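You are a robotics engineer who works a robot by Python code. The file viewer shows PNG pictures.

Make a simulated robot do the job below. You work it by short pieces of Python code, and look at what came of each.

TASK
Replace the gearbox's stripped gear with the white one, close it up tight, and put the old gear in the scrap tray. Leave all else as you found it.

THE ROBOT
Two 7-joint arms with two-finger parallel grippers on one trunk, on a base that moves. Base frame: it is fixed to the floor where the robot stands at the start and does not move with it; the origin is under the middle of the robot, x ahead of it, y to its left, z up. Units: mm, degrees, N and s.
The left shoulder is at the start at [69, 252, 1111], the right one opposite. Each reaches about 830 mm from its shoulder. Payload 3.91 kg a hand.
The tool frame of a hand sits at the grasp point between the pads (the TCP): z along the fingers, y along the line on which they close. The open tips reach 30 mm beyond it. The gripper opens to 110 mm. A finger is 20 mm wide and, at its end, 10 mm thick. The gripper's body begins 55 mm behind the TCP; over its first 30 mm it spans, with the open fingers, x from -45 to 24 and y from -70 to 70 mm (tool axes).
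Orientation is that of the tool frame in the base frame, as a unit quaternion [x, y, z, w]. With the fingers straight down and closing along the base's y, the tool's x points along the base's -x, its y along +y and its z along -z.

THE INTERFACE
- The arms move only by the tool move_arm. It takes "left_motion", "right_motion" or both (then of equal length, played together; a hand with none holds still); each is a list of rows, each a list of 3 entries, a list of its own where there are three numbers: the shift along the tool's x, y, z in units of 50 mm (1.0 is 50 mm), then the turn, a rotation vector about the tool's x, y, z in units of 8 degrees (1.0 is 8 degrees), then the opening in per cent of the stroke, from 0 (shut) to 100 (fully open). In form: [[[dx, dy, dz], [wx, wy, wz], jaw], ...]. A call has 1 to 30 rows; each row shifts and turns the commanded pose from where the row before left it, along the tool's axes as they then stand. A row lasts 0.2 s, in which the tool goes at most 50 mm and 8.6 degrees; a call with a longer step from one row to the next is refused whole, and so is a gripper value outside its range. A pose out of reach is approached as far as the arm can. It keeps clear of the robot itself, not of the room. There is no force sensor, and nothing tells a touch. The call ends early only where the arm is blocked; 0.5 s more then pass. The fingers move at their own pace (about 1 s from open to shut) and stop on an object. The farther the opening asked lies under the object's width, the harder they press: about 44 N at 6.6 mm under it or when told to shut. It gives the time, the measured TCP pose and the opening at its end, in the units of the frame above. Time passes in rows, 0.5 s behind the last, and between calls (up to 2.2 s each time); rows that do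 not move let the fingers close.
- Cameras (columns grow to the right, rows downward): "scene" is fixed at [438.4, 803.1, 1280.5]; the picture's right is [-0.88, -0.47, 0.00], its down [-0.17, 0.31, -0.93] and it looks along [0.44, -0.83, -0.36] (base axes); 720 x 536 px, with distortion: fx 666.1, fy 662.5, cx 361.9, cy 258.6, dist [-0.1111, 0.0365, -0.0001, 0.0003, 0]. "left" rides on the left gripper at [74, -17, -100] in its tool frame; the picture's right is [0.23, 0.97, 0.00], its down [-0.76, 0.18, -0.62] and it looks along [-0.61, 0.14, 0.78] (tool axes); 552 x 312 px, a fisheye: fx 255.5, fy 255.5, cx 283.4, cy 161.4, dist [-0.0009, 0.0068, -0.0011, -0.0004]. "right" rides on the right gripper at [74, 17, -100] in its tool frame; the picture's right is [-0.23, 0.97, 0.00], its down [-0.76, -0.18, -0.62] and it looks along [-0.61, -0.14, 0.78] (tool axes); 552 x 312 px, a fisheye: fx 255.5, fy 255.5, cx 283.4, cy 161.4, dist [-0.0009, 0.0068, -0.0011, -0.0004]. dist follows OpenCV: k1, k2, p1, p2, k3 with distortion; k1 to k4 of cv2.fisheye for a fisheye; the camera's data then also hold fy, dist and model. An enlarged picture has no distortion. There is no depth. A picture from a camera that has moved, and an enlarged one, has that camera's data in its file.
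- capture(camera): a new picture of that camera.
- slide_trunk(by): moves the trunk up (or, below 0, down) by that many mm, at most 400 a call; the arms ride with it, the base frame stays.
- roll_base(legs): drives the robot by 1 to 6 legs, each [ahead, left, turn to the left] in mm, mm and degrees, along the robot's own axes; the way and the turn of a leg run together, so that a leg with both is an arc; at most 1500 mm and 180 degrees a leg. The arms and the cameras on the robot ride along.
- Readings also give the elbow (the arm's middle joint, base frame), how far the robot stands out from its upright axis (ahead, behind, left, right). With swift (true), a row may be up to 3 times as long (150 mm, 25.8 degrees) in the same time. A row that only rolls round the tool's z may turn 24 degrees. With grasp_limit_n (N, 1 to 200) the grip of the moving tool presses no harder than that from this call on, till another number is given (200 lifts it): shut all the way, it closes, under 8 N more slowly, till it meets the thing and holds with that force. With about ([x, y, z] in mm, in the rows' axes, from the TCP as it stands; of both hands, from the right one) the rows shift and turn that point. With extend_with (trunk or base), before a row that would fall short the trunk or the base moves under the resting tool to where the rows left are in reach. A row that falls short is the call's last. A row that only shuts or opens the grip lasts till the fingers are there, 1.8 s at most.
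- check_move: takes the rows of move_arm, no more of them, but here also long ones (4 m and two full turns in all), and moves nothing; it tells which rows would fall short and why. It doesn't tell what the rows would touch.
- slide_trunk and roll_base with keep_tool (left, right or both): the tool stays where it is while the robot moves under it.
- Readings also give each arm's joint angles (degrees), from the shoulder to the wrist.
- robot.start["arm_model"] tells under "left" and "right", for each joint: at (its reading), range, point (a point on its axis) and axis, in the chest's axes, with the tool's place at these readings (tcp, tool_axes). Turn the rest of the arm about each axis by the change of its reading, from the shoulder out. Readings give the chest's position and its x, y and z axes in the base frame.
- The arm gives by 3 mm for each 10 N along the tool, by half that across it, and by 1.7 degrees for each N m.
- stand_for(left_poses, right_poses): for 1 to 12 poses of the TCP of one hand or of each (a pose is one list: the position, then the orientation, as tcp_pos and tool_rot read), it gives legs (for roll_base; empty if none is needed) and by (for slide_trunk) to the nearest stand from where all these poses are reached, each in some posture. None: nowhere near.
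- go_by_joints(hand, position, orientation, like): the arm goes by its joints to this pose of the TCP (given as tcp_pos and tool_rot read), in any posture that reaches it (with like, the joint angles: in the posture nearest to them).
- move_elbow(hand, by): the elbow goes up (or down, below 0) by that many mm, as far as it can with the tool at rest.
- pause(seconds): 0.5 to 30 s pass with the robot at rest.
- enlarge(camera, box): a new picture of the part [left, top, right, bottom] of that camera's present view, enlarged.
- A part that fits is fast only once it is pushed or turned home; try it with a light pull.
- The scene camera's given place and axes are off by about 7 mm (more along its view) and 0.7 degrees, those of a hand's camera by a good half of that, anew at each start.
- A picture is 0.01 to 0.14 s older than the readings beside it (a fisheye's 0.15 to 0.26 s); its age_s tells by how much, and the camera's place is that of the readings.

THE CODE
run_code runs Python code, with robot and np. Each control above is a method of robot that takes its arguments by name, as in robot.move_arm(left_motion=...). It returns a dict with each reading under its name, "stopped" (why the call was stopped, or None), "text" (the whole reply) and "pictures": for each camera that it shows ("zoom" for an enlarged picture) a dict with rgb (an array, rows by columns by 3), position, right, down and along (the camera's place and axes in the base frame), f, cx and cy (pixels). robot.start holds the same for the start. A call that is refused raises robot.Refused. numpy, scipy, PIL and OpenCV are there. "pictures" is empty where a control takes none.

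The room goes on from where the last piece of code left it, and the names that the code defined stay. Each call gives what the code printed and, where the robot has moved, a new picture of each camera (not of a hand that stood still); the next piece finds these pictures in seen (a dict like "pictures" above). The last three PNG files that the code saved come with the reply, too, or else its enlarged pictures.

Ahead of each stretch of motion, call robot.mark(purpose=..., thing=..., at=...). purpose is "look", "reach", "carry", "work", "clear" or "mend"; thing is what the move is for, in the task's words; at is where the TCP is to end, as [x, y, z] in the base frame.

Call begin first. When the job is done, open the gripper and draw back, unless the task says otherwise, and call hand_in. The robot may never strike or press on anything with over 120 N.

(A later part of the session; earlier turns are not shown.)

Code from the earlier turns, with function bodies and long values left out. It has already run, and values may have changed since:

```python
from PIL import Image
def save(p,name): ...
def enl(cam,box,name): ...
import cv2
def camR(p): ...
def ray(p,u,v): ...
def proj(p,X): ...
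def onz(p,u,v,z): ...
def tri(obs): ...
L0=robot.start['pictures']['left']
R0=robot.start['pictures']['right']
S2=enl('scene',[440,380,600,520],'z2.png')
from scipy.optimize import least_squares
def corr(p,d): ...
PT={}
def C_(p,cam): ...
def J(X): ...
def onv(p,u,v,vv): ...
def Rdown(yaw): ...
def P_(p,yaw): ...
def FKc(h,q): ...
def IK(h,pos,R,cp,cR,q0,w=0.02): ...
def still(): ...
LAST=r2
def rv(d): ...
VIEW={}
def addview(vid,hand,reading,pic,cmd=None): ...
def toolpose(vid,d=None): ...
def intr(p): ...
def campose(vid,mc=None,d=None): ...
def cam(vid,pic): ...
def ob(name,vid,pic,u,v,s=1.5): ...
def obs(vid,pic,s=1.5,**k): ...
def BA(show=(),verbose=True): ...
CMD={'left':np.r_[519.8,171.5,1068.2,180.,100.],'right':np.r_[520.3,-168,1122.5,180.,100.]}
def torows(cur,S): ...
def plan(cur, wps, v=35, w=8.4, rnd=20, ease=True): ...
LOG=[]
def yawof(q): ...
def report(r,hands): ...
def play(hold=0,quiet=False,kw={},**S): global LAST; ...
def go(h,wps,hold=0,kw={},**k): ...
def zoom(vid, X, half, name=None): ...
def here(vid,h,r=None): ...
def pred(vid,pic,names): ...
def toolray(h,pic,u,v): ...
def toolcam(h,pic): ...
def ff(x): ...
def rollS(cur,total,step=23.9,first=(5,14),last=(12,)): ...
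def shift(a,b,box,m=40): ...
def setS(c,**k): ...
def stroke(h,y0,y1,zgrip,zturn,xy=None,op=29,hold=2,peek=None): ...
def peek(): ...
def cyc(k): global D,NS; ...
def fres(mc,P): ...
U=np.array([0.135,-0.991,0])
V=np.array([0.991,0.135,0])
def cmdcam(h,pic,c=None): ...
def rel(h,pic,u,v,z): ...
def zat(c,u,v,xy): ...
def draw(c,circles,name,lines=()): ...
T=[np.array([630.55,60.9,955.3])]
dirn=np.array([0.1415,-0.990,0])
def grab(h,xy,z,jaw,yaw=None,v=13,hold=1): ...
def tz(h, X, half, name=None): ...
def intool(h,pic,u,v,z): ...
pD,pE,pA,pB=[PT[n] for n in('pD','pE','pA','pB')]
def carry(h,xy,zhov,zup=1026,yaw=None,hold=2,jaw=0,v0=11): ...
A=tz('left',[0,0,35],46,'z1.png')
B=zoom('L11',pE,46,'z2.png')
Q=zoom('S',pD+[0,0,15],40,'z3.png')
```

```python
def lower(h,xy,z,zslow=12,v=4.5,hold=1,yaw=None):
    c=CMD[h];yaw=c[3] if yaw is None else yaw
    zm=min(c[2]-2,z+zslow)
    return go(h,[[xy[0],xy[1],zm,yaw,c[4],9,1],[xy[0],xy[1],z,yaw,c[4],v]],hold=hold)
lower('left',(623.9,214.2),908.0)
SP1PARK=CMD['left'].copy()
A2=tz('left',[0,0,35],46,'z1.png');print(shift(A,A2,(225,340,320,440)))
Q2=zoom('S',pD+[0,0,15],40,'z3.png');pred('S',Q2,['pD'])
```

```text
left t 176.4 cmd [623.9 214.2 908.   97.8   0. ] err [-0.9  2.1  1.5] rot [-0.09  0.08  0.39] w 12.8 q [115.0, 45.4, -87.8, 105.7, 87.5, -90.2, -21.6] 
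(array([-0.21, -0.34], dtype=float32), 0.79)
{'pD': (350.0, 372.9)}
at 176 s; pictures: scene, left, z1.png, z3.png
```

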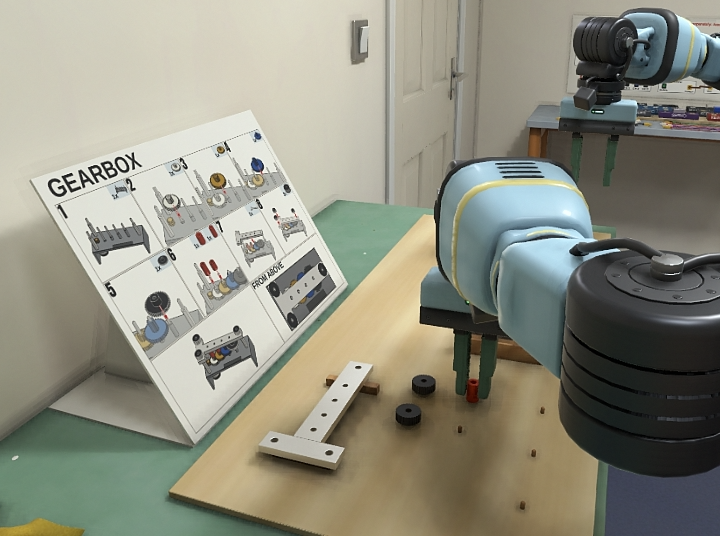

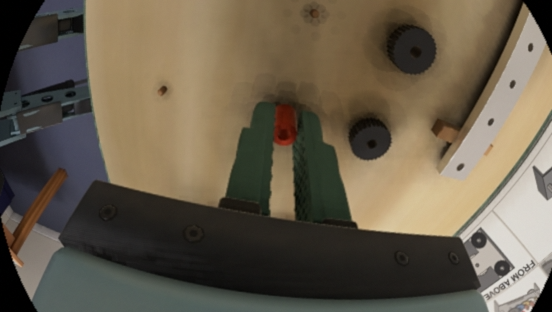

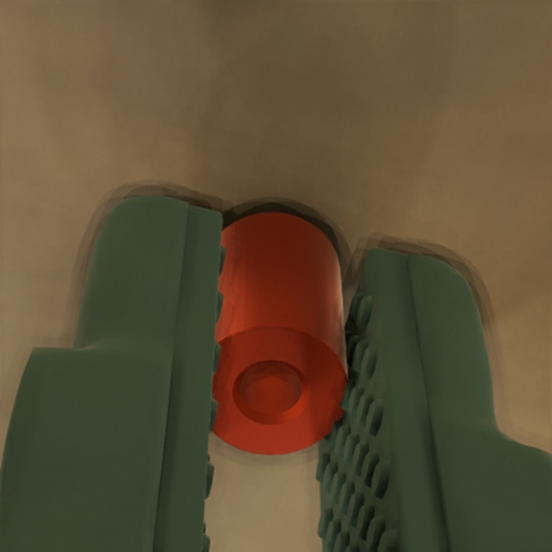

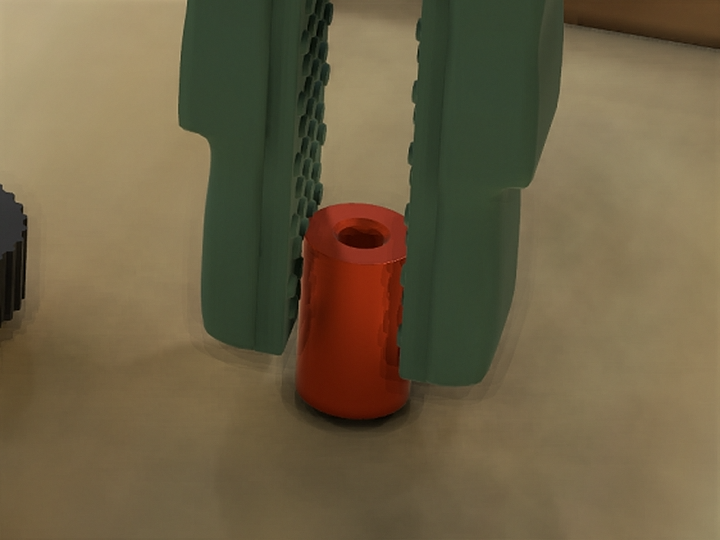

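```python
print('top',zat(cam('S',Q2),360,233,PT['pD'][:2]))
def fetch(h,xy,zhov,op0,op,thing,zgrip,prev,zup=1022,yaw=None,hold=2,zclear=45):
    c=CMD[h].copy();yaw=c[3] if yaw is None else yaw
    robot.mark(purpose='clear',thing=prev,at=[float(c[0]),float(c[1]),float(c[2]+zclear)])
    play(quiet=True,**{h:[setS(c,jaw=op0)]})
    robot.mark(purpose='reach',thing=thing,at=[float(xy[0]),float(xy[1]),float(zgrip)])
    if c[2]<940:   # from the board up to the gearbox
        d=np.array(xy)-c[:2];d=d/np.linalg.norm(d)
        w=[[c[0],c[1],c[2]+zclear,c[3],op0,18,15],[c[0]+12*d[0],c[1]+12*d[1],zup,c[3]+(yaw-c[3])*.3,op,40,35],[xy[0],xy[1],zup,yaw,op,40,12],[xy[0],xy[1],zhov,yaw,op,15]]
    else:
        w=[[c[0],c[1],zup,c[3],op0,18,12],[xy[0],xy[1],zup-6,yaw,op,40,40],[xy[0],xy[1],zhov,yaw,op,25]]
    return go(h,w,hold=hold)
fetch('left',T[1][:2]+[-0.5,-0.5],1000,22,22,'second red spacer',966,'first red spacer on its peg')
here('L12','left')
A=tz('left',[0,0,45],60,'z1.png');pred('L12',A,['t1','t2','t3','t4'])
Sh=zoom('S',[632,40,935],50,'z3.png')
for l in LOG:
    if l[0]=='left': print(l[1][:4],l[2],l[3])
```

```text
top (893.34, [-0.16, -0.05])
left t 179.8 cmd [ 633.73   34.66 1000.     97.8    22.  ] err [0.97 0.34 0.1 ] rot [0.08 0.09 0.39] w 24.8 q [123.0, 16.3, -84.0, 88.6, 94.4, -97.3, -9.1] 
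{'t1': (326.1, 112.3), 't2': (276.0, 292.4), 't3': (233.1, 448.0), 't4': (195.3, 583.4)}
[ 570.  115. 1052.  100.] [-0.9  0.5  0.1] [-0.01  0.16  0.3 ]
[ 594.   92. 1032.   20.] [-0.1  1.3  0.1] [0.23 0.04 0.04]
[ 598.51   84.52 1014.    -55.  ] [-1.31  1.38  0.  ] [ 0.    0.   -0.03]
[598.51  84.62 990.02 -55.  ] [ 1.09 -0.92 -0.42] [0.05 0.1  0.08]
[598.51  84.62 990.02 257.  ] [ 0.49 -0.72 -0.32] [-0.05  0.25  0.25]
[598.51  84.62 991.75 257.  ] [ 0.09  0.48 -0.55] [ 0.14 -0.18  0.5 ]
[598.51  84.62 992.62 257.  ] [-1.31 -0.02  0.28] [ 0.07 -0.09  0.34]
[598.51  84.62 993.49 257.  ] [1.69 0.68 0.81] [0.02 0.16 0.18]
[598.51  84.62 995.55 257.  ] [0.29 1.18 0.85] [-0.23  0.11  0.09]
[598.51  84.62 998.55 257.  ] [-0.11  0.28  0.15] [-0.16  0.02  0.09]
[669.67 282.5  904.2   97.8 ] [-0.37 -0.3   0.4 ] [0.06 0.25 0.23]
[ 654.55   92.55 1012.    -44.  ] [ 0.05  0.15 -0.6 ] [0.04 0.11 0.21]
[654.07  91.29 990.   -44.  ] [ 1.03  0.61 -0.8 ] [0.04 0.11 0.21]
[654.07  91.29 990.   268.  ] [0.43 1.61 0.7 ] [ 0.16 -0.    0.22]
[654.3   91.7  991.73 268.  ] [1.3  0.3  0.47] [ 0.08 -0.08  0.38]
[654.3  91.7 992.6 268. ] [ 1.9  1.2 -0.5] [0.16 0.16 0.22]
[654.3   91.7  993.47 268.  ] [-0.4   0.9  -0.07] [ 0.08 -0.08  0.54]
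[654.3   91.7  995.53 268.  ] [0.7  2.2  0.47] [0.   0.   0.38]
[654.3   91.7  998.53 268.  ] [-1.1   1.6  -0.13] [ 0.08 -0.08  0.06]
[678.05 223.1  904.02  97.8 ] [-1.45  0.4   0.28] [-0.01  0.16  0.23]
[ 634.52   28.99 1008.     97.8 ] [ 1.68 -0.69  1.5 ] [-0.01  0.16  0.39]
[633.4  30.5 975.5  97.8] [0.6 0.4 0.8] [-0.09  0.08  0.39]
[ 633.99   30.58 1002.     97.8 ] [ 0.61 -0.08  1.2 ] [-0.01  0.16  0.39]
[738.75 328.32 907.2   97.8 ] [0.55 0.68 0.8 ] [-0.09  0.08  0.39]
[ 630.02   60.98 1004.     97.8 ] [0.48 1.82 2.1 ] [-0.09  0.08  0.39]
[630.2  60.3 964.   97.8] [ 0.3  1.1 -0.1] [-0.08 -0.09  0.39]
[623.96 215.98 930.    97.8 ] [-0.06  1.72 -0.8 ] [-0.08 -0.09  0.39]
[623.9 214.2 908.   97.8] [-0.9  2.1  1.5] [-0.09  0.08  0.39]
[ 633.73   34.66 1000.     97.8 ] [0.97 0.34 0.1 ] [0.08 0.09 0.39]
at 180 s; pictures: scene, left, z1.png, z3.png
```

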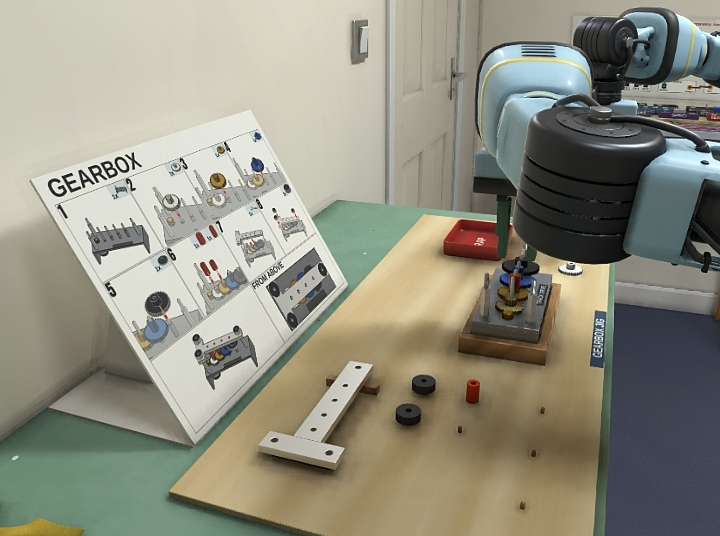

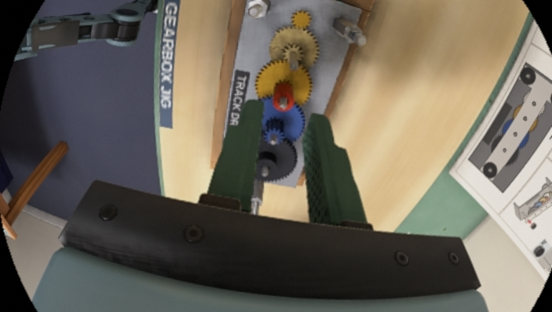

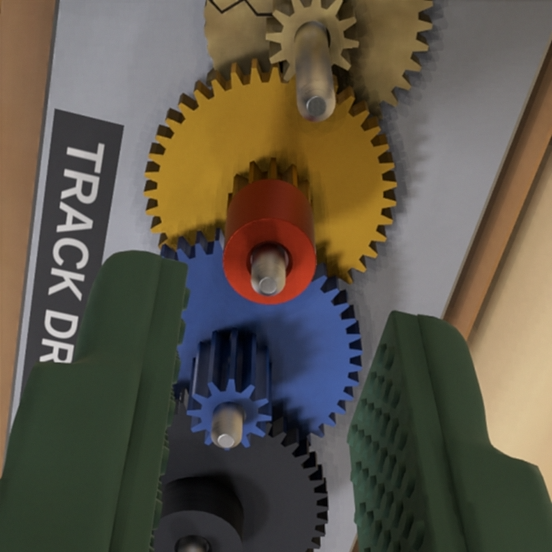

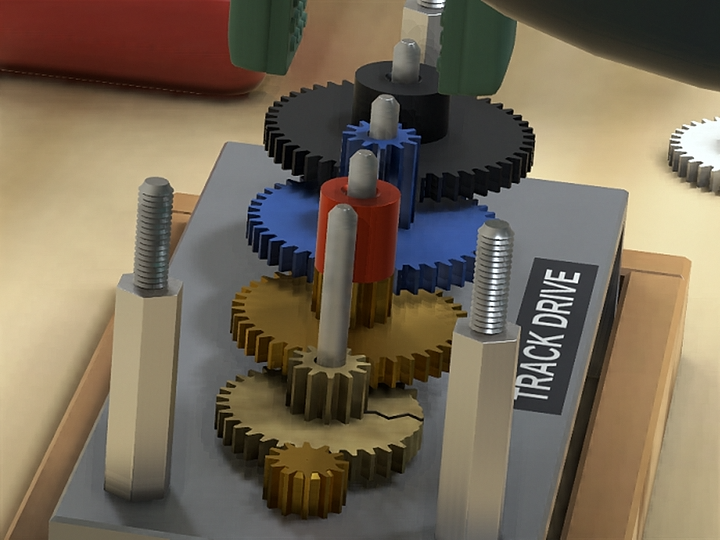

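```python
LM={'t1':T[0],'t2':T[1],'t3':T[2],'t4':T[3]}
for n in('pA','pB','pD','pE','pF','wh','s1d','s2d','b_lab1','b_lab2','b_jig1'): LM[n]=PT[n].copy()
def pnp(vid,*sets,verbose=True):
    # sets: (pic,{name:(u,v)})
    v=VIEW[vid]
    def f(d):
        o,R=campose(vid,None,d);r=[]
        for pic,dd in sets:
            for n,uv in dd.items():
                c=(LM[n]-o)@R;s=uv[2] if len(uv)>2 else 1.5
                r+=[(c[0]/c[2]*pic['f']+pic['cx']-uv[0])/s,(c[1]/c[2]*pic['f']+pic['cy']-uv[1])/s]
        return np.r_[r,d/v['s']]
    s=least_squares(f,np.zeros(6));v['d']=s.x
    sd=np.sqrt(np.diag(np.linalg.inv(s.jac.T@s.jac)))
    p,R=toolpose(vid);e=p-v['cmd'][:3]
    if verbose: print(vid,'tool',p,'minus cmd',e,'sd',sd[:3],'res',s.fun[:-6]*1.5)
    return e
e=pnp('L12',(A,dict(t1=(316,105),t2=(267.5,285),t3=(226,440))))
cl=cam('L12',A)
LM['labA']=onz(cl,56,109,909.5);LM['labB']=onz(cl,124,125,909.5);print(LM['labA'],LM['labB'])
cs=cam('S',Sh);print(onz(cs,608,386,909.5),onz(cs,598,265,909.5),onz(cs,563,414,909.5))
```

```text
L12 tool [ 635.33   34.71 1001.24] minus cmd [1.6  0.05 1.24] sd [0.16 0.23 0.47] res [ 0.59 -0.11  0.54 -0.17 -0.13  1.12]
[596.9   30.45 909.5 ] [608.45  32.21 909.5 ]
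[592.23  12.87 909.5 ] [606.82 -40.49 909.5 ] [596.55  28.21 909.5 ]
at 180 s; pictures: none, as the robot has not moved
```

```python
grab('left',T[1][:2]-e[:2],964.5,21)
SP2PICK=CMD['left'].copy()
A=tz('left',[0,0,25],46,'z1.png');print(proj(toolcam('left',A),[[0,0,17.8],[0,0,10.2]]))
robot.mark(purpose='carry',thing='second red spacer, to its peg',at=[float(pE[0]),float(pE[1]),903])
carry('left',pE[:2]+[0.3,-1.2],924,zup=1020)
here('L13','left')
A=tz('left',[0,0,35],46,'z2.png');pred('L13',A,['pE'])
B=zoom('L13',pB,46);pred('L13',B,['pB'])
Q=zoom('S',pE+[0,0,15],40,'z3.png');pred('S',Q,['pE'])
```

```text
left t 181.6 cmd [632.63  35.11 964.5   97.8    0.  ] err [1.07 1.19 0.2 ] rot [0.08 0.09 0.39] w 12.7 q [120.0, 17.1, -84.7, 90.3, 91.4, -95.7, -8.4] 
[[273.48 329.84]
 [273.52 377.41]]
left t 185.2 cmd [615.65 273.94 924.    97.8    0.  ] err [0.35 2.76 1.8 ] rot [-0.09  0.08  0.39] w 12.7 q [115.3, 54.4, -84.4, 108.0, 88.9, -93.1, -28.3] 
{'pE': (267.3, 218.7)}
{'pB': (325.5, 324.2)}
{'pE': (348.2, 377.2)}
at 185 s; pictures: scene, left, z1.png, z2.png, z3.png
```

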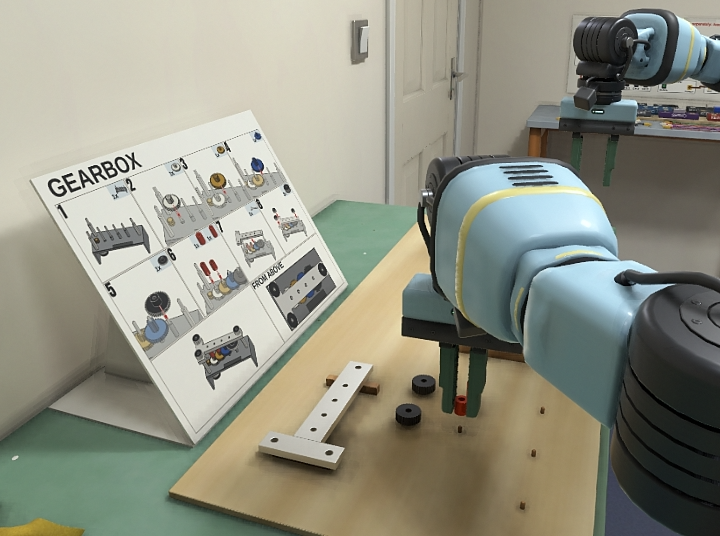

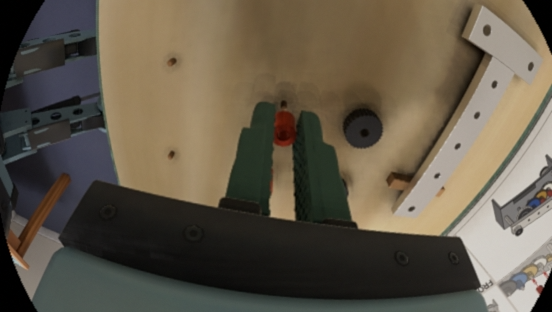

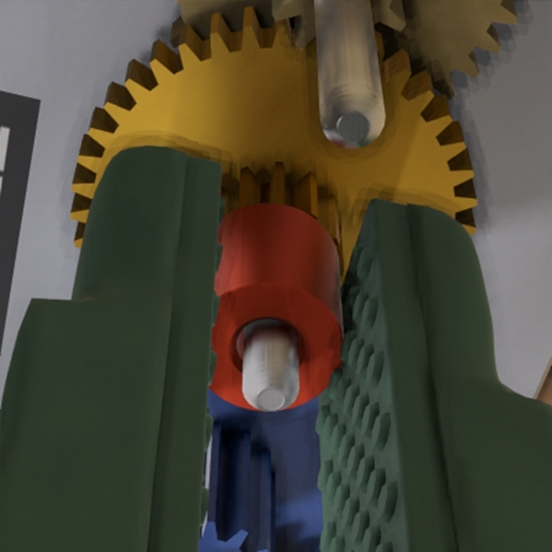

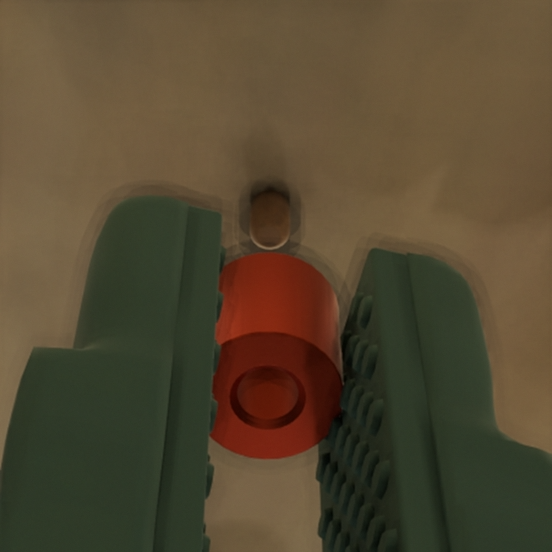

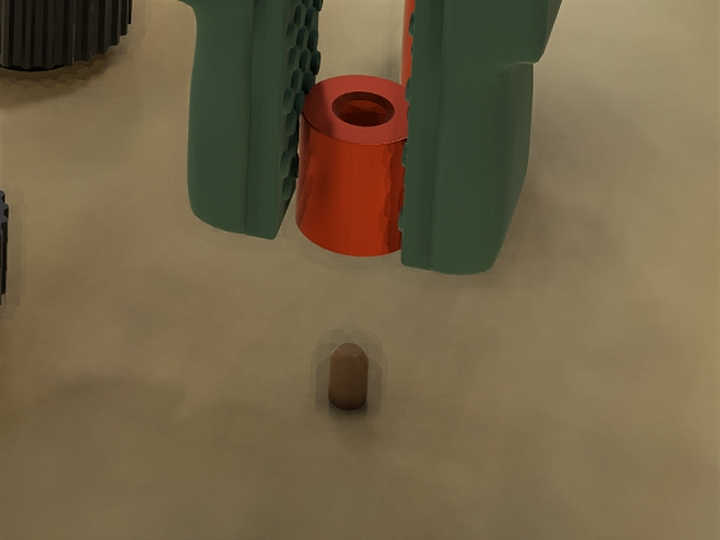

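```python
e=pnp('L13',(A,dict(pE=(270,219))))
X,res=tri([(cam('L13',A),268.5,396),(cam('S',Q),364,109)]);print(X,res,X-pE)
tp,tR=toolpose('L13');print('in tool',(X-tp)@tR)
pCs=onz(cam('S',S2),368,475,873.5);print(pCs)
B=zoom('L13',(pB+pCs)/2,62,'z1.png');print(proj(cam('L13',B),[pB,pCs]))
```

```text
L13 tool [615.16 276.66 926.26] minus cmd [-0.49  2.71  2.26] sd [0.2  0.29 0.54] res [-0.19 -0.02]
[615.12 275.36 909.65] [0.05, 0.05] [-0.23  0.21 36.19]
in tool [-1.26 -0.2  16.6 ]
[528.79 353.27 873.5 ]
[[ 319.11  335.62]
 [ 285.79 -257.46]]
at 185 s; pictures: z1.png
```

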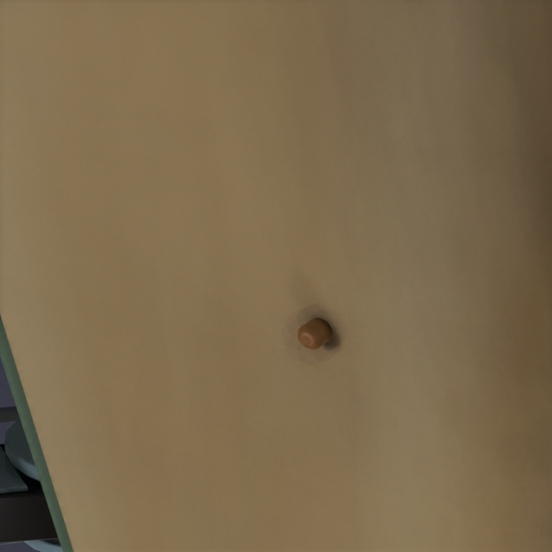

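```python
c=CMD['left']
lower('left',(c[0]+0.2,c[1]-0.2),899.8,hold=0)
SP2PARK=CMD['left'].copy()
A2=tz('left',[0,0,35],46);print(shift(A,A2,(225,340,320,440)))
Q2=zoom('S',pE+[0,0,15],40,'z2.png')
fetch('left',T[3][:2]+[-1.8,-0.3],998,21,26,'black gear',970,'second red spacer on its peg')
here('L14','left')
A=tz('left',[0,0,45],60,'z1.png');pred('L14',A,['t1','t2','t3','t4'])
Si=zoom('S',[638,10,940],50,'z3.png')
```

```text
left t 186.5 cmd [615.85 273.74 899.8   97.8    0.  ] err [0.35 1.06 8.8 ] rot [-0.15 -0.17  0.31] w 12.7 q [113.2, 54.2, -84.9, 108.0, 86.9, -91.3, -28.2] 
(array([ 0.02, -0.49], dtype=float32), 0.62)
left t 190.5 cmd [640.64 -22.56 998.    97.8   26.  ] err [ 1.36  0.96 -0.4 ] rot [0.06 0.25 0.31] w 28.6 q [124.1, 6.5, -83.8, 78.8, 94.0, -97.8, -9.0] 
{'t1': (497.4, -478.1), 't2': (408.2, -160.3), 't3': (336.6, 96.5), 't4': (277.1, 307.6)}
at 191 s; pictures: scene, left, z2.png, z1.png, z3.png
```

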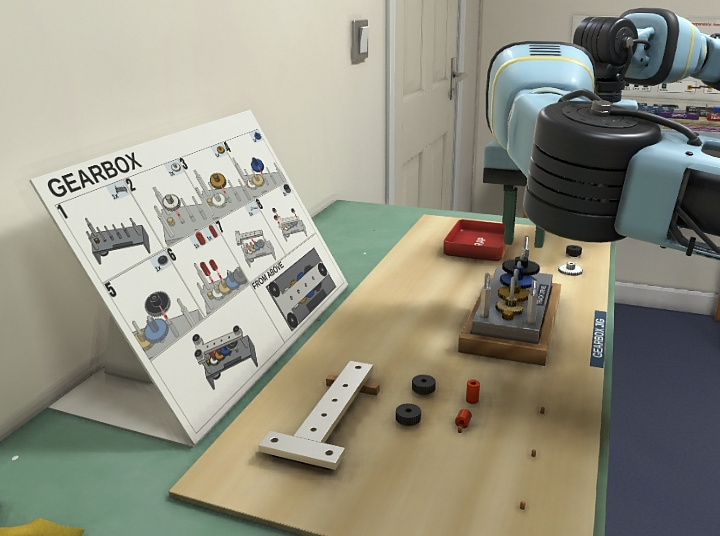

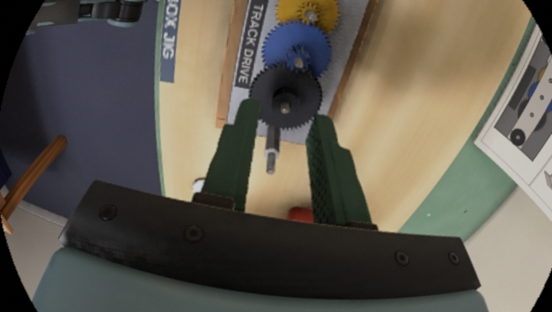

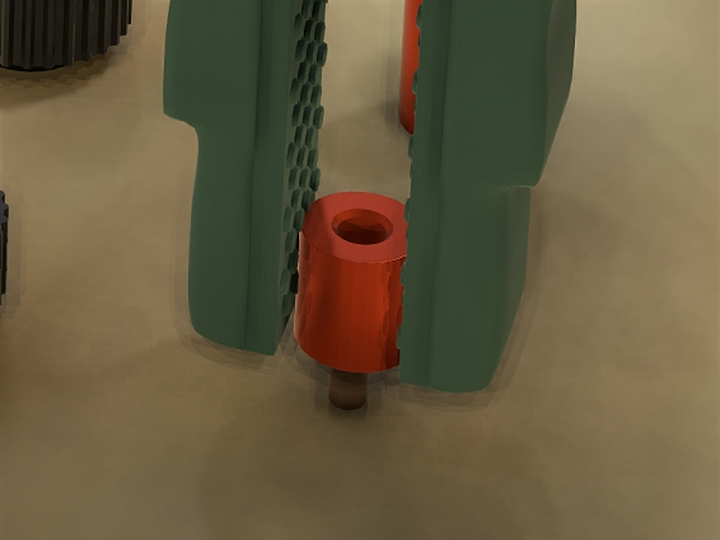

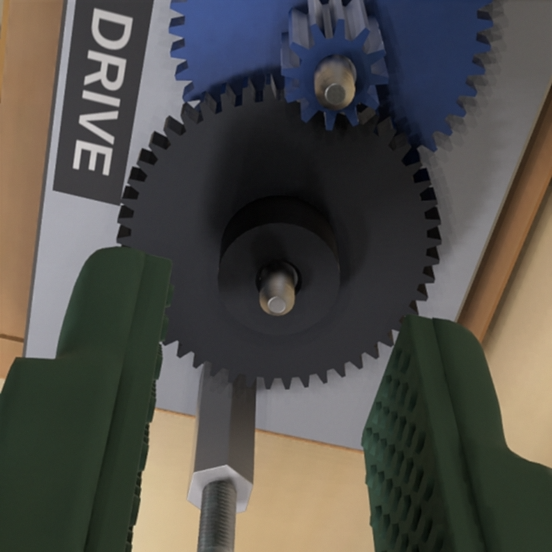

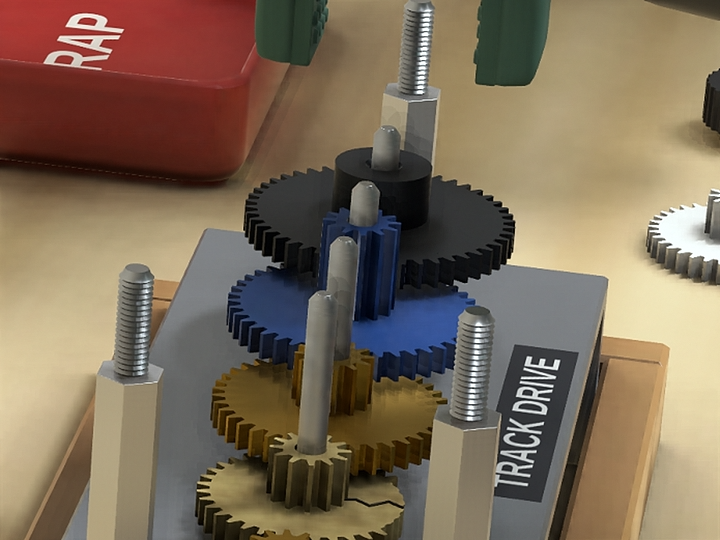

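```python
cq=cam('S',Q);cq2=cam('S',Q2)
print('px/mm z',proj(cq,pE+[0,0,11])-proj(cq,pE+[0,0,10]),'u',proj(cq,pE+[0,0,10]+U)-proj(cq,pE+[0,0,10]),'v',proj(cq,pE+[0,0,10]+V)-proj(cq,pE+[0,0,10]))
print('finger shift',shift(Q,Q2,(400,200,520,290),140))
print('top hover',zat(cq,364,109,pE[:2]),'top jam',zat(cq2,362,227,pE[:2]))
print('peg tip',zat(cq,349,347,pE[:2]),'peg base',zat(cq,347.5,398,pE[:2]))
draw(cq2,[(*pE[:2],892.5,7),(*pE[:2],876.5,7),(*pE[:2],870.6,2.5)],'z1.png')
Z1=zoom('S',pE+[0,-12,4],22,'z2.png')
draw(cq,[(*pE[:2],909.65,7),(*pE[:2],893.6,7),(*pE[:2],870.6,2.5),(*pE[:2],877.3,1.2)],'z3.png')
```

```text
px/mm z [ 0.4  -7.42] u [ 1.93 -4.95] v [-8.7  -1.78]
finger shift (array([ -3.72, 120.99], dtype=float32), 0.88)
top hover (909.47, [-0.18, -0.06]) top jam (893.93, [-0.65, -0.22])
peg tip (877.71, [0.03, 0.01]) peg base (870.77, [-0.11, -0.04])
at 191 s; pictures: z1.png, z2.png, z3.png
```

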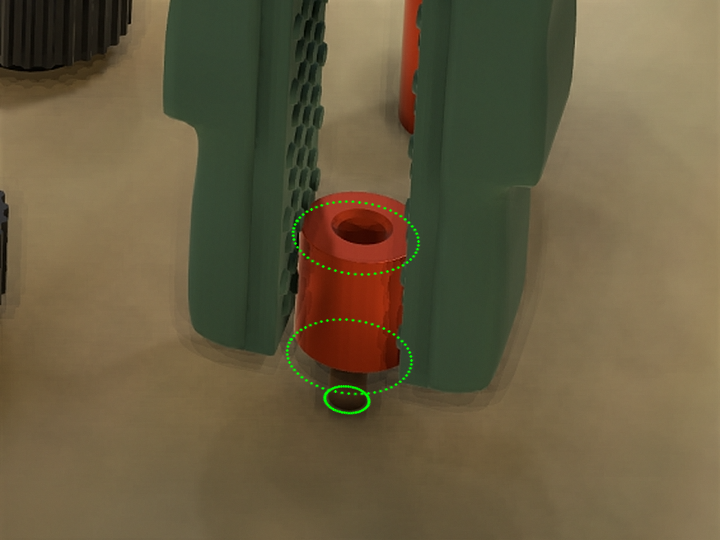

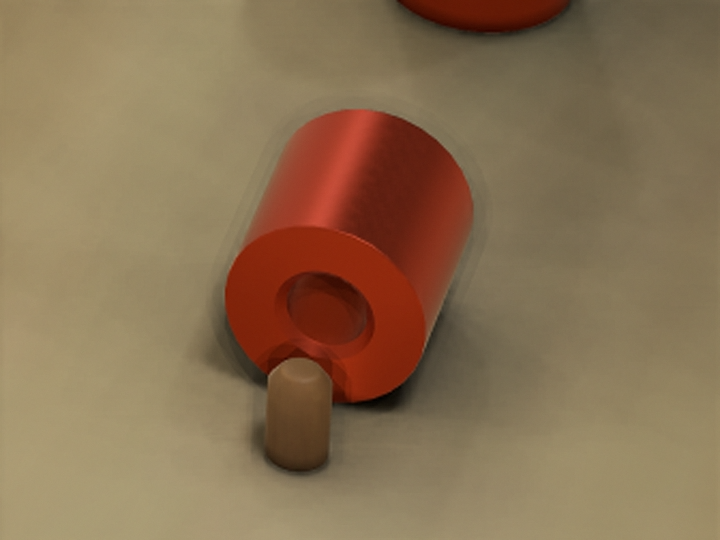

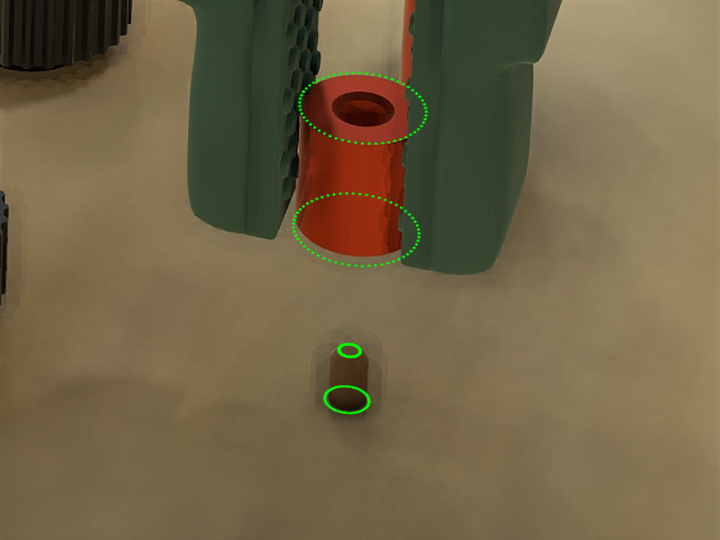

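```python
cR=np.array(robot.start['chest axes']).T;cp=np.array([173.8,0,1119.8])
print(LAST['chest position'],LAST['chest axes'],LAST['trunk travel left (down, up)'],LAST['robot x, y, heading'])
for l in LOG:
    if l[0]=='left':
        Tm,_=FKc('left',l[4]);p=cp+cR@Tm[:3,3]
        print(l[1][:4],'read',l[2],'fk',p-l[1][:3])
```

```text
[173.7, 0.4, 1120.9] [[0.8757, 0.0, -0.4829], [0.0, 1.0, 0.0001], [0.4829, -0.0001, 0.8757]] [-375.0, 139.0] [123.8, -3.2, -0.2]
[ 570.  115. 1052.  100.] read [-0.9  0.5  0.1] fk [-1.83  1.19  1.85]
[ 594.   92. 1032.   20.] read [-0.1  1.3  0.1] fk [-0.78  1.56 -7.79]
[ 598.51   84.52 1014.    -55.  ] read [-1.31  1.38  0.  ] fk [-0.89  1.47 -5.56]
[598.51  84.62 990.02 -55.  ] read [ 1.09 -0.92 -0.42] fk [ 0.62  0.11 -5.72]
[598.51  84.62 990.02 257.  ] read [ 0.49 -0.72 -0.32] fk [ 0.88 -0.28 -8.14]
[598.51  84.62 991.75 257.  ] read [ 0.09  0.48 -0.55] fk [-0.11  0.4  -6.71]
[598.51  84.62 992.62 257.  ] read [-1.31 -0.02  0.28] fk [ 0.35  0.85 -7.3 ]
[598.51  84.62 993.49 257.  ] read [1.69 0.68 0.81] fk [  0.59   0.44 -15.  ]
[598.51  84.62 995.55 257.  ] read [0.29 1.18 0.85] fk [  0.05   0.62 -13.77]
[598.51  84.62 998.55 257.  ] read [-0.11  0.28  0.15] fk [ -0.15   0.24 -13.44]
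[669.67 282.5  904.2   97.8 ] read [-0.37 -0.3   0.4 ] fk [-0.49  0.48  1.18]
[ 654.55   92.55 1012.    -44.  ] read [ 0.05  0.15 -0.6 ] fk [ 0.87  1.35 -7.08]
[654.07  91.29 990.   -44.  ] read [ 1.03  0.61 -0.8 ] fk [-0.11  0.57 -7.61]
[654.07  91.29 990.   268.  ] read [0.43 1.61 0.7 ] fk [-0.32  0.32 -6.35]
[654.3   91.7  991.73 268.  ] read [1.3  0.3  0.47] fk [ 0.27  0.48 -3.01]
[654.3  91.7 992.6 268. ] read [ 1.9  1.2 -0.5] fk [ 0.68  0.28 -6.38]
[654.3   91.7  993.47 268.  ] read [-0.4   0.9  -0.07] fk [-0.13  1.41 -8.2 ]
[654.3   91.7  995.53 268.  ] read [0.7  2.2  0.47] fk [ 0.19  0.95 -0.9 ]
[654.3   91.7  998.53 268.  ] read [-1.1   1.6  -0.13] fk [ 0.07  1.42 -0.51]
[678.05 223.1  904.02  97.8 ] read [-1.45  0.4   0.28] fk [-1.35  0.13 -9.09]
[ 634.52   28.99 1008.     97.8 ] read [ 1.68 -0.69  1.5 ] fk [ 1.3  -1.02 -4.5 ]
[633.4  30.5 975.5  97.8] read [0.6 0.4 0.8] fk [ 1.01  0.08 -4.69]
[ 633.99   30.58 1002.     97.8 ] read [ 0.61 -0.08  1.2 ] fk [ 0.04 -0.   -4.41]
[738.75 328.32 907.2   97.8 ] read [0.55 0.68 0.8 ] fk [-1.05  1.38 -6.05]
[ 630.02   60.98 1004.     97.8 ] read [0.48 1.82 2.1 ] fk [ 0.4   0.6  -5.95]
[630.2  60.3 964.   97.8] read [ 0.3  1.1 -0.1] fk [-0.12  1.1  -8.09]
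[623.96 215.98 930.    97.8 ] read [-0.06  1.72 -0.8 ] fk [ -0.87   2.36 -12.5 ]
[623.9 214.2 908.   97.8] read [-0.9  2.1  1.5] fk [-0.67  1.52 -5.07]
[ 633.73   34.66 1000.     97.8 ] read [0.97 0.34 0.1 ] fk [  1.13  -0.13 -13.22]
[632.63  35.11 964.5   97.8 ] read [1.07 1.19 0.2 ] fk [ 0.78  2.05 -5.24]
[615.65 273.94 924.    97.8 ] read [0.35 2.76 1.8 ] fk [-0.06  2.35  1.3 ]
[615.85 273.74 899.8   97.8 ] read [0.35 1.06 8.8 ] fk [0.23 0.96 7.05]
[640.64 -22.56 998.    97.8 ] read [ 1.36  0.96 -0.4 ] fk [ 0.52  1.13 -2.11]
at 191 s; pictures: none, as the robot has not moved
```

```python
def fkerr(h,r=None):
    r=LAST if r is None else r
    Tm,_=FKc(h,r[h+'_joint angles']);return (cp+cR@Tm[:3,3]-CMD[h][:3])[:2]
cl=cam('L14',A)
e=pnp('L14',(A,dict(t3=(335,94),t4=(277,305))));print(fkerr('left'))
BLK0=A
grab('left',T[3][:2]-e[:2]-[0,0.3],969.6-e[2],25,hold=2)
BLKPICK=CMD['left'].copy();print(fkerr('left'))
here('L15','left')
BLK1=tz('left',[0,0,30],72,'z1.png');pred('L15',BLK1,['t3','t4'])
Sj=zoom('S',[638,10,940],50,'z3.png')
```

```text
L14 tool [641.93 -21.82 998.12] minus cmd [1.29 0.74 0.12] sd [0.17 0.22 0.52] res [ 0.44 -0.06 -0.29  0.03]
[0.52 1.13]
left t 192.5 cmd [641.14 -23.3  969.48  97.8    0.  ] err [0.36 0.6  1.92] rot [0.06 0.25 0.31] w 16.9 q [121.4, 6.6, -85.0, 79.3, 91.7, -95.7, -9.0] 
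[1.49 0.59]
{'t3': (334.2, 152.4), 't4': (275.9, 346.1)}
at 193 s; pictures: scene, left, z1.png, z3.png
```

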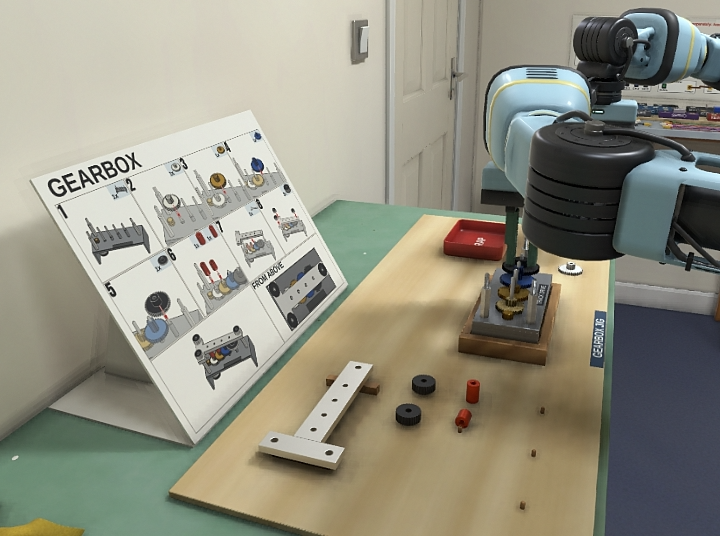

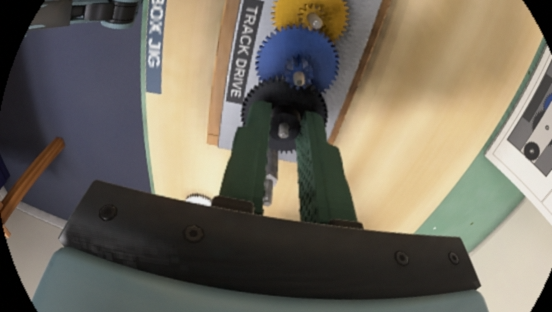

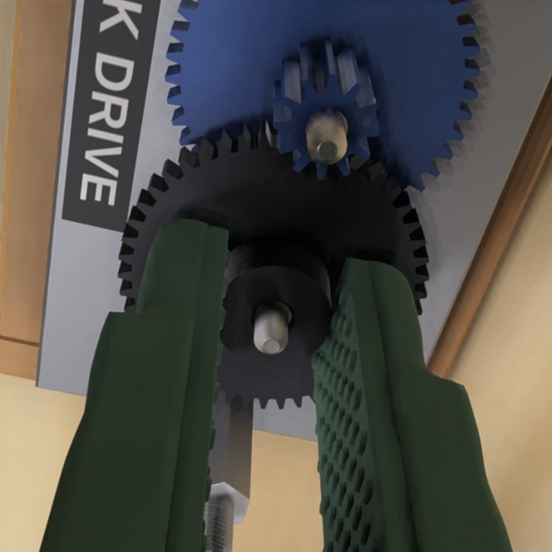

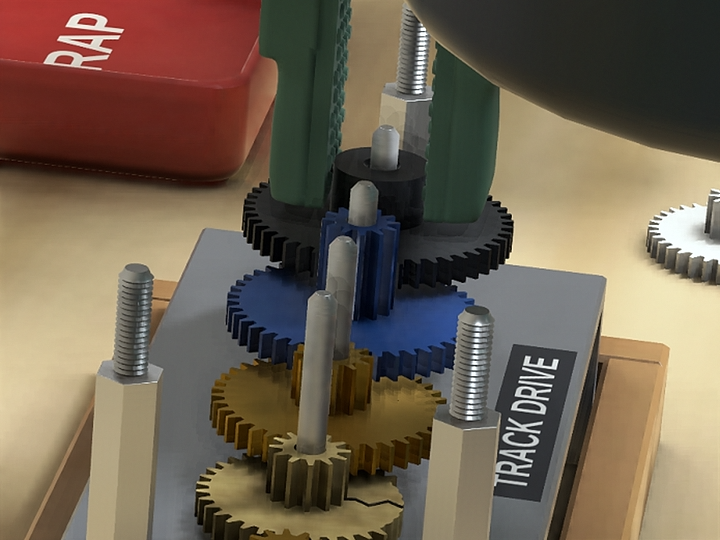

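```python
e=pnp('L15',(BLK1,dict(t3=(327,150),t4=(271,346))))
print(shift(Si,Sj,(300,280,345,340)),shift(Si,Sj,(95,255,170,400)),shift(Si,Sj,(370,120,405,165)))
spotK=(pA+pB)/2;spotL=(pB+pCs)/2;spotY=pA+45*U
robot.mark(purpose='carry',thing='black gear, to the board',at=[float(spotK[0]),float(spotK[1]),907])
def lay(h,xy,z,dxy=(0,0),zup=1026,yaw=None,hold=1):
    c=CMD[h].copy();yaw=c[3] if yaw is None else yaw;x,y=c[0]+dxy[0],c[1]+dxy[1]
    return go(h,[[x,y,c[2]+26,c[3],0,5.5,3],[x,y,zup,c[3],0,18,12],[xy[0],xy[1],zup-6,yaw,0,40,40],[xy[0],xy[1],z+10,yaw,0,22,4],[xy[0],xy[1],z,yaw,0,4.5]],hold=hold)
lay('left',spotK[:2],906.3,dxy=(-0.3,0))
BLKPARK=CMD['left'].copy()
BLK2=tz('left',[0,0,30],72,'z1.png');print(shift(BLK1,BLK2,(225,255,335,320)))
Q=zoom('S',spotK,45,'z2.png')
```

```text
L15 tool [642.8  -21.9  970.55] minus cmd [1.66 1.4  1.07] sd [0.17 0.25 0.49] res [ 0.79  0.77 -0.07 -1.09]
(array([-0.79,  0.03], dtype=float32), 0.98) (array([-0.28, -0.1 ], dtype=float32), 0.96) (array([14.3 ,  4.92], dtype=float32), 0.71)
left t 197.0 cmd [544.37 242.33 906.3   97.8    0.  ] err [1.03 1.67 0.  ] rot [0.06 0.25 0.31] w 16.9 q [112.4, 56.8, -84.8, 124.0, 87.0, -91.8, -14.9] 
(array([0.03, 0.57], dtype=float32), 0.72)
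at 197 s; pictures: scene, left, z1.png, z2.png
```

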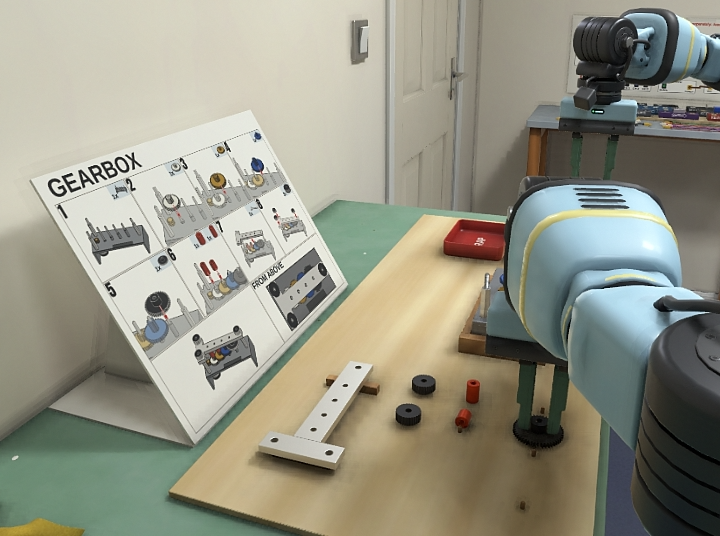

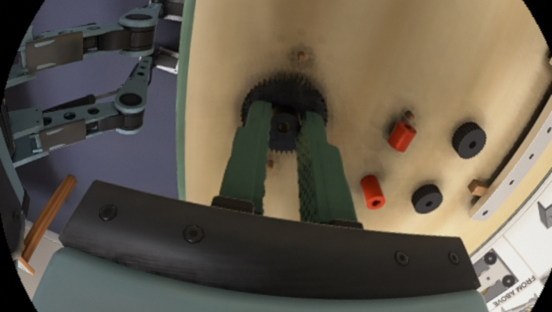

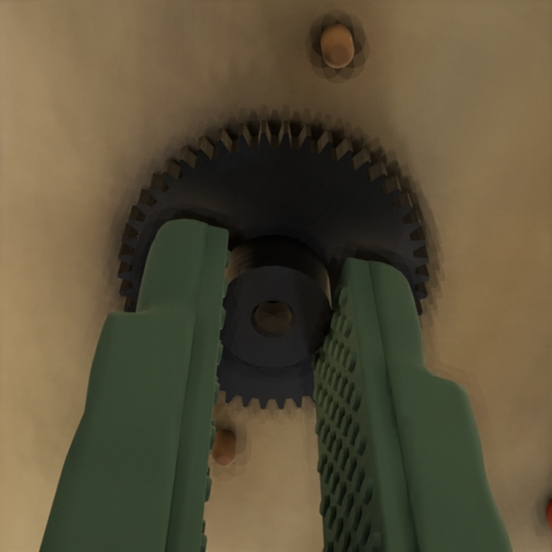

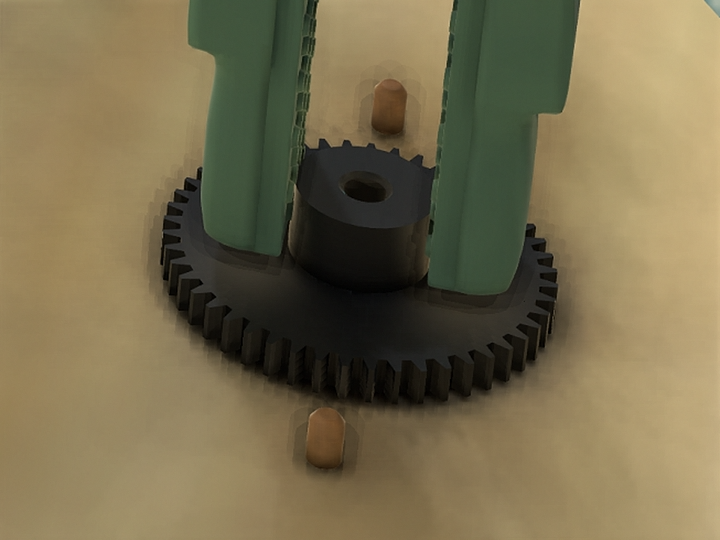

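```python
fetch('left',T[2][:2]+[-1.2,-0.5],996,26,22,'blue gear',964,'black gear on the board')
here('L16','left')
A=tz('left',[0,0,45],66,'z1.png');pred('L16',A,['t1','t2','t3','t4']);print(fkerr('left'))
Sk=zoom('S',[638,10,940],50,'z3.png')
print(shift(Si,Sk,(300,280,345,340)),shift(Si,Sk,(95,255,170,400)),shift(Si,Sk,(370,120,405,150)))
```

```text
left t 200.7 cmd [636.99   6.94 996.    97.8   22.  ] err [2.31 2.26 0.5 ] rot [-0.01  0.16  0.31] w 24.2 q [122.9, 11.7, -82.7, 84.2, 93.3, -98.5, -8.9] 
{'t1': (368.6, -69.3), 't2': (311.4, 140.3), 't3': (263.9, 315.9), 't4': (223.2, 464.6)}
[1.95 1.88]
(array([-0.78,  0.11], dtype=float32), 0.83) (array([-0.54, -0.05], dtype=float32), 0.97) (array([-1.2 ,  0.03], dtype=float32), 0.89)
at 201 s; pictures: scene, left, z1.png, z3.png
```

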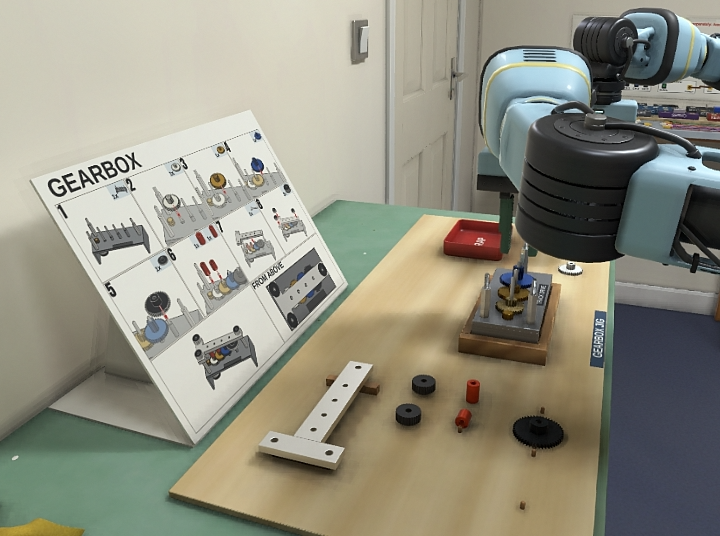

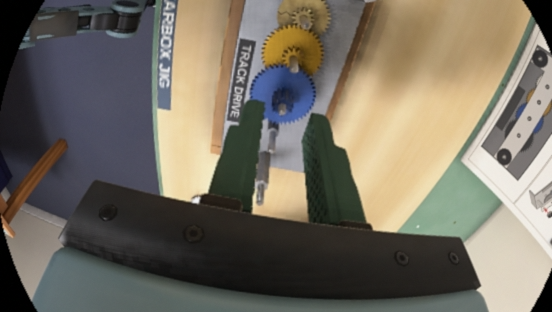

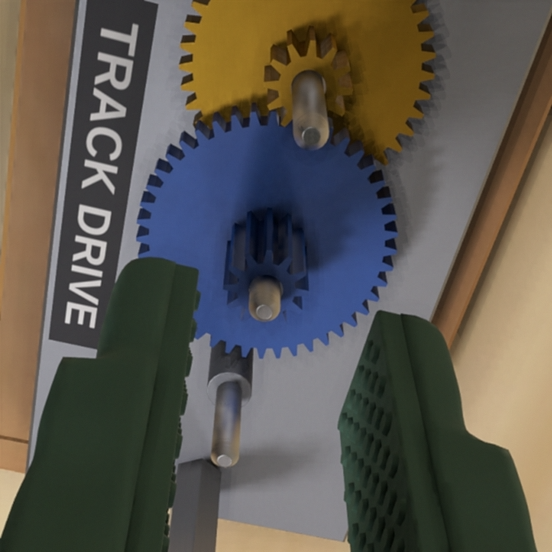

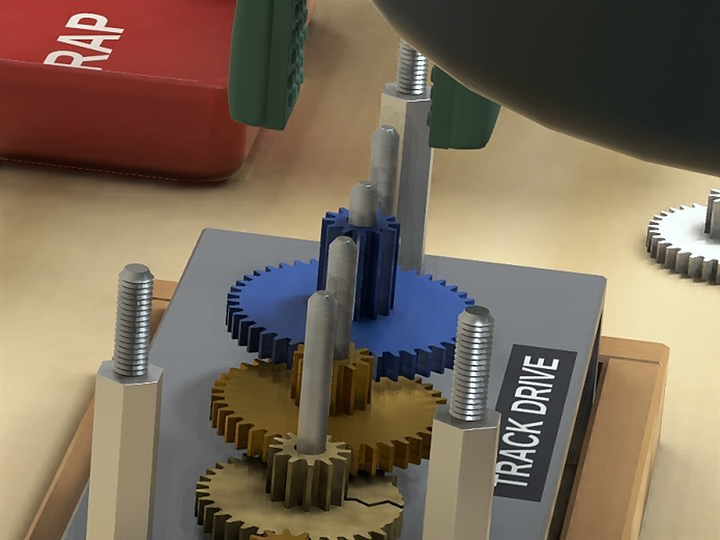

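```python
for i,dv in enumerate((0.13,0.16,0.19,0.22)): T[i]=T[i]+dv*V; LM['t%d'%(i+1)]=T[i]
e=pnp('L16',(A,dict(t2=(311,136),t3=(263.5,312),t4=(224,460.5))))
def ortho(c,ctr,z,half,res=12):
    n=int(2*half*res);g=(np.arange(n)-n/2+.5)/res
    # picture right = +v (away from robot), picture down = +u (to the right of the robot)
    a,b=np.meshgrid(g,g);P=np.array([ctr[0],ctr[1],z])+a[...,None]*V+b[...,None]*U
    q=proj(c,P.reshape(-1,3)).reshape(n,n,2).astype(np.float32)
    return cv2.remap(np.asarray(c['rgb']).astype(np.uint8),q[...,0],q[...,1],cv2.INTER_CUBIC)
def phase(c,ctr,z,r_,N,arc=None,sign=1):
    # direction (deg, base frame) of a tooth, modulo the pitch
    a=np.radians(np.arange(0,360,0.25)) if arc is None else np.radians(np.arange(arc[0],arc[1],0.25))
    g=np.asarray(c['rgb']).astype(np.float32).sum(2);acc=0;tot=0
    for rr in (r_-0.4,r_,r_+0.4):
        q=proj(c,np.c_[ctr[0]+rr*np.cos(a),ctr[1]+rr*np.sin(a),np.full(len(a),z)]).astype(np.float32)
        I=cv2.remap(g,q[None,:,0],q[None,:,1],cv2.INTER_LINEAR)[0]
        from scipy.ndimage import uniform_filter1d
        I=sign*(I-uniform_filter1d(I,int(360/N*4),mode='nearest'))
        acc+=(I*np.exp(1j*N*a)).sum();tot+=np.abs(I).sum()
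    return round(float(np.degrees(np.angle(acc))/N%(360/N)),2),round(float(abs(acc)/tot),2)
def teeth(im,ctr,cen,N,ph,r_,half,res=12,col=(0,255,0)):
    for k in range(N):
        a=np.radians(ph+k*360/N);P=np.r_[np.array(cen[:2])-ctr[:2]+r_*np.array([np.cos(a),np.sin(a)]),0]
        cv2.circle(im,(int(((P@V)+half)*res*16),int(((P@U)+half)*res*16)),32,col,-1,cv2.LINE_AA,4)
    return im
cl=cam('L16',A)
print('blue wheel',phase(cl,T[2],931.4,22,44,(-30,60)),phase(cl,T[2],931.4,22,44,(120,170)))
print('blue pinion',phase(cl,T[2],947.7,6,12),'yellow pinion',phase(cl,T[1],933.3,6,12))
ims=[ortho(cl,T[2],947.7,10,24),ortho(cl,T[1],933.3,10,24)]
Image.fromarray(np.hstack(ims)).save('z1.png')
Image.fromarray(ortho(cl,T[2],931.4,28,12)).save('z2.png')
BLU0=A
```

```text
L16 tool [639.54   8.93 996.5 ] minus cmd [2.55 1.99 0.5 ] sd [0.16 0.24 0.46] res [ 0.16 -0.02  0.33 -0.07 -0.27  0.48]
blue wheel (2.68, 0.48) (2.03, 0.66)
blue pinion (16.55, 0.43) yellow pinion (17.53, 0.48)
at 201 s; pictures: z1.png, z2.png
```

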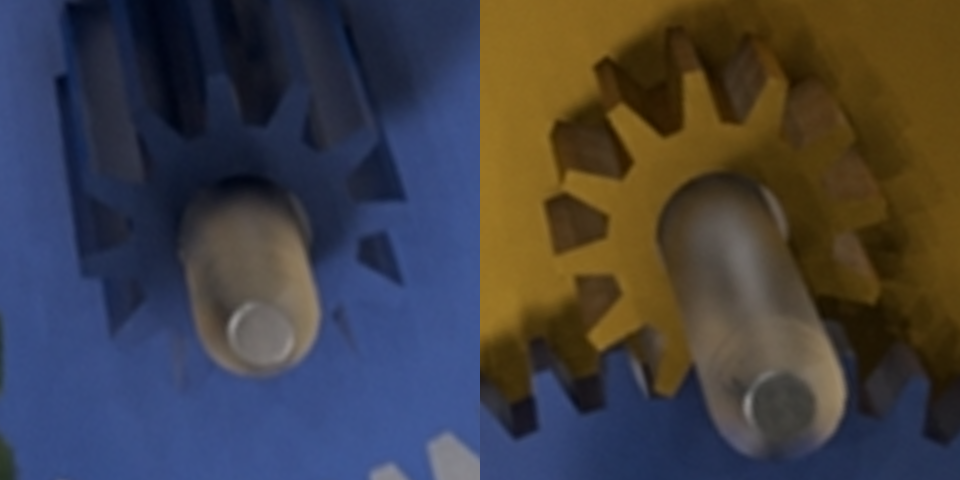

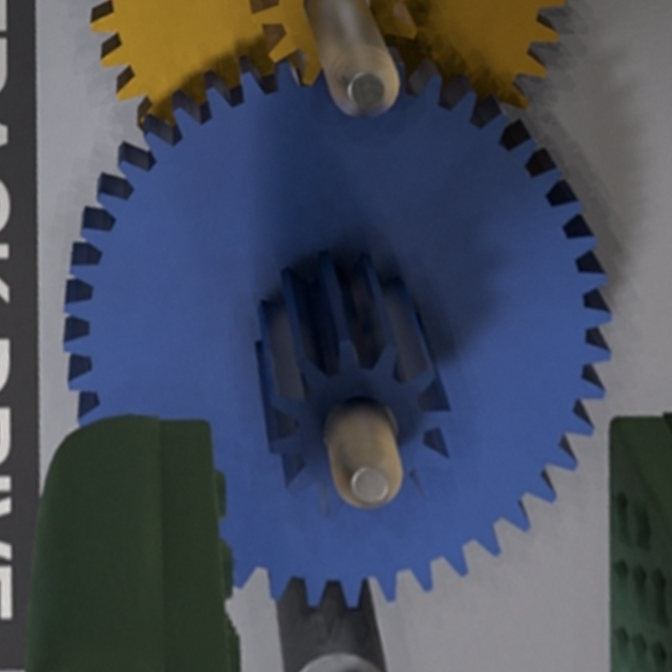

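```python
grab('left',T[2][:2]-e[:2],964.5-e[2],21,yaw=91.5,hold=2)
BLUPICK=CMD['left'].copy();print(fkerr('left'))
here('L17','left')
BLU1=tz('left',[0,0,30],72,'z1.png');pred('L17',BLU1,['t2','t3','t4'])
Sl=zoom('S',[638,10,940],50,'z3.png')
print(shift(Sk,Sl,(300,280,345,340)),shift(Sk,Sl,(95,255,170,400)))
```

```text
left t 202.8 cmd [635.83   5.48 964.    91.5    0.  ] err [ 2.17  1.92 -0.4 ] rot [0.08 0.24 0.12] w 10.3 q [121.7, 12.0, -85.4, 85.5, 92.2, -95.5, -14.6] 
[1.38 1.97]
{'t2': (311.0, 177.0), 't3': (280.1, 365.8), 't4': (254.7, 517.3)}
(array([2.22, 0.31], dtype=float32), 0.85) (array([ 1.35, -0.04], dtype=float32), 0.97)
at 203 s; pictures: scene, left, z1.png, z3.png
```

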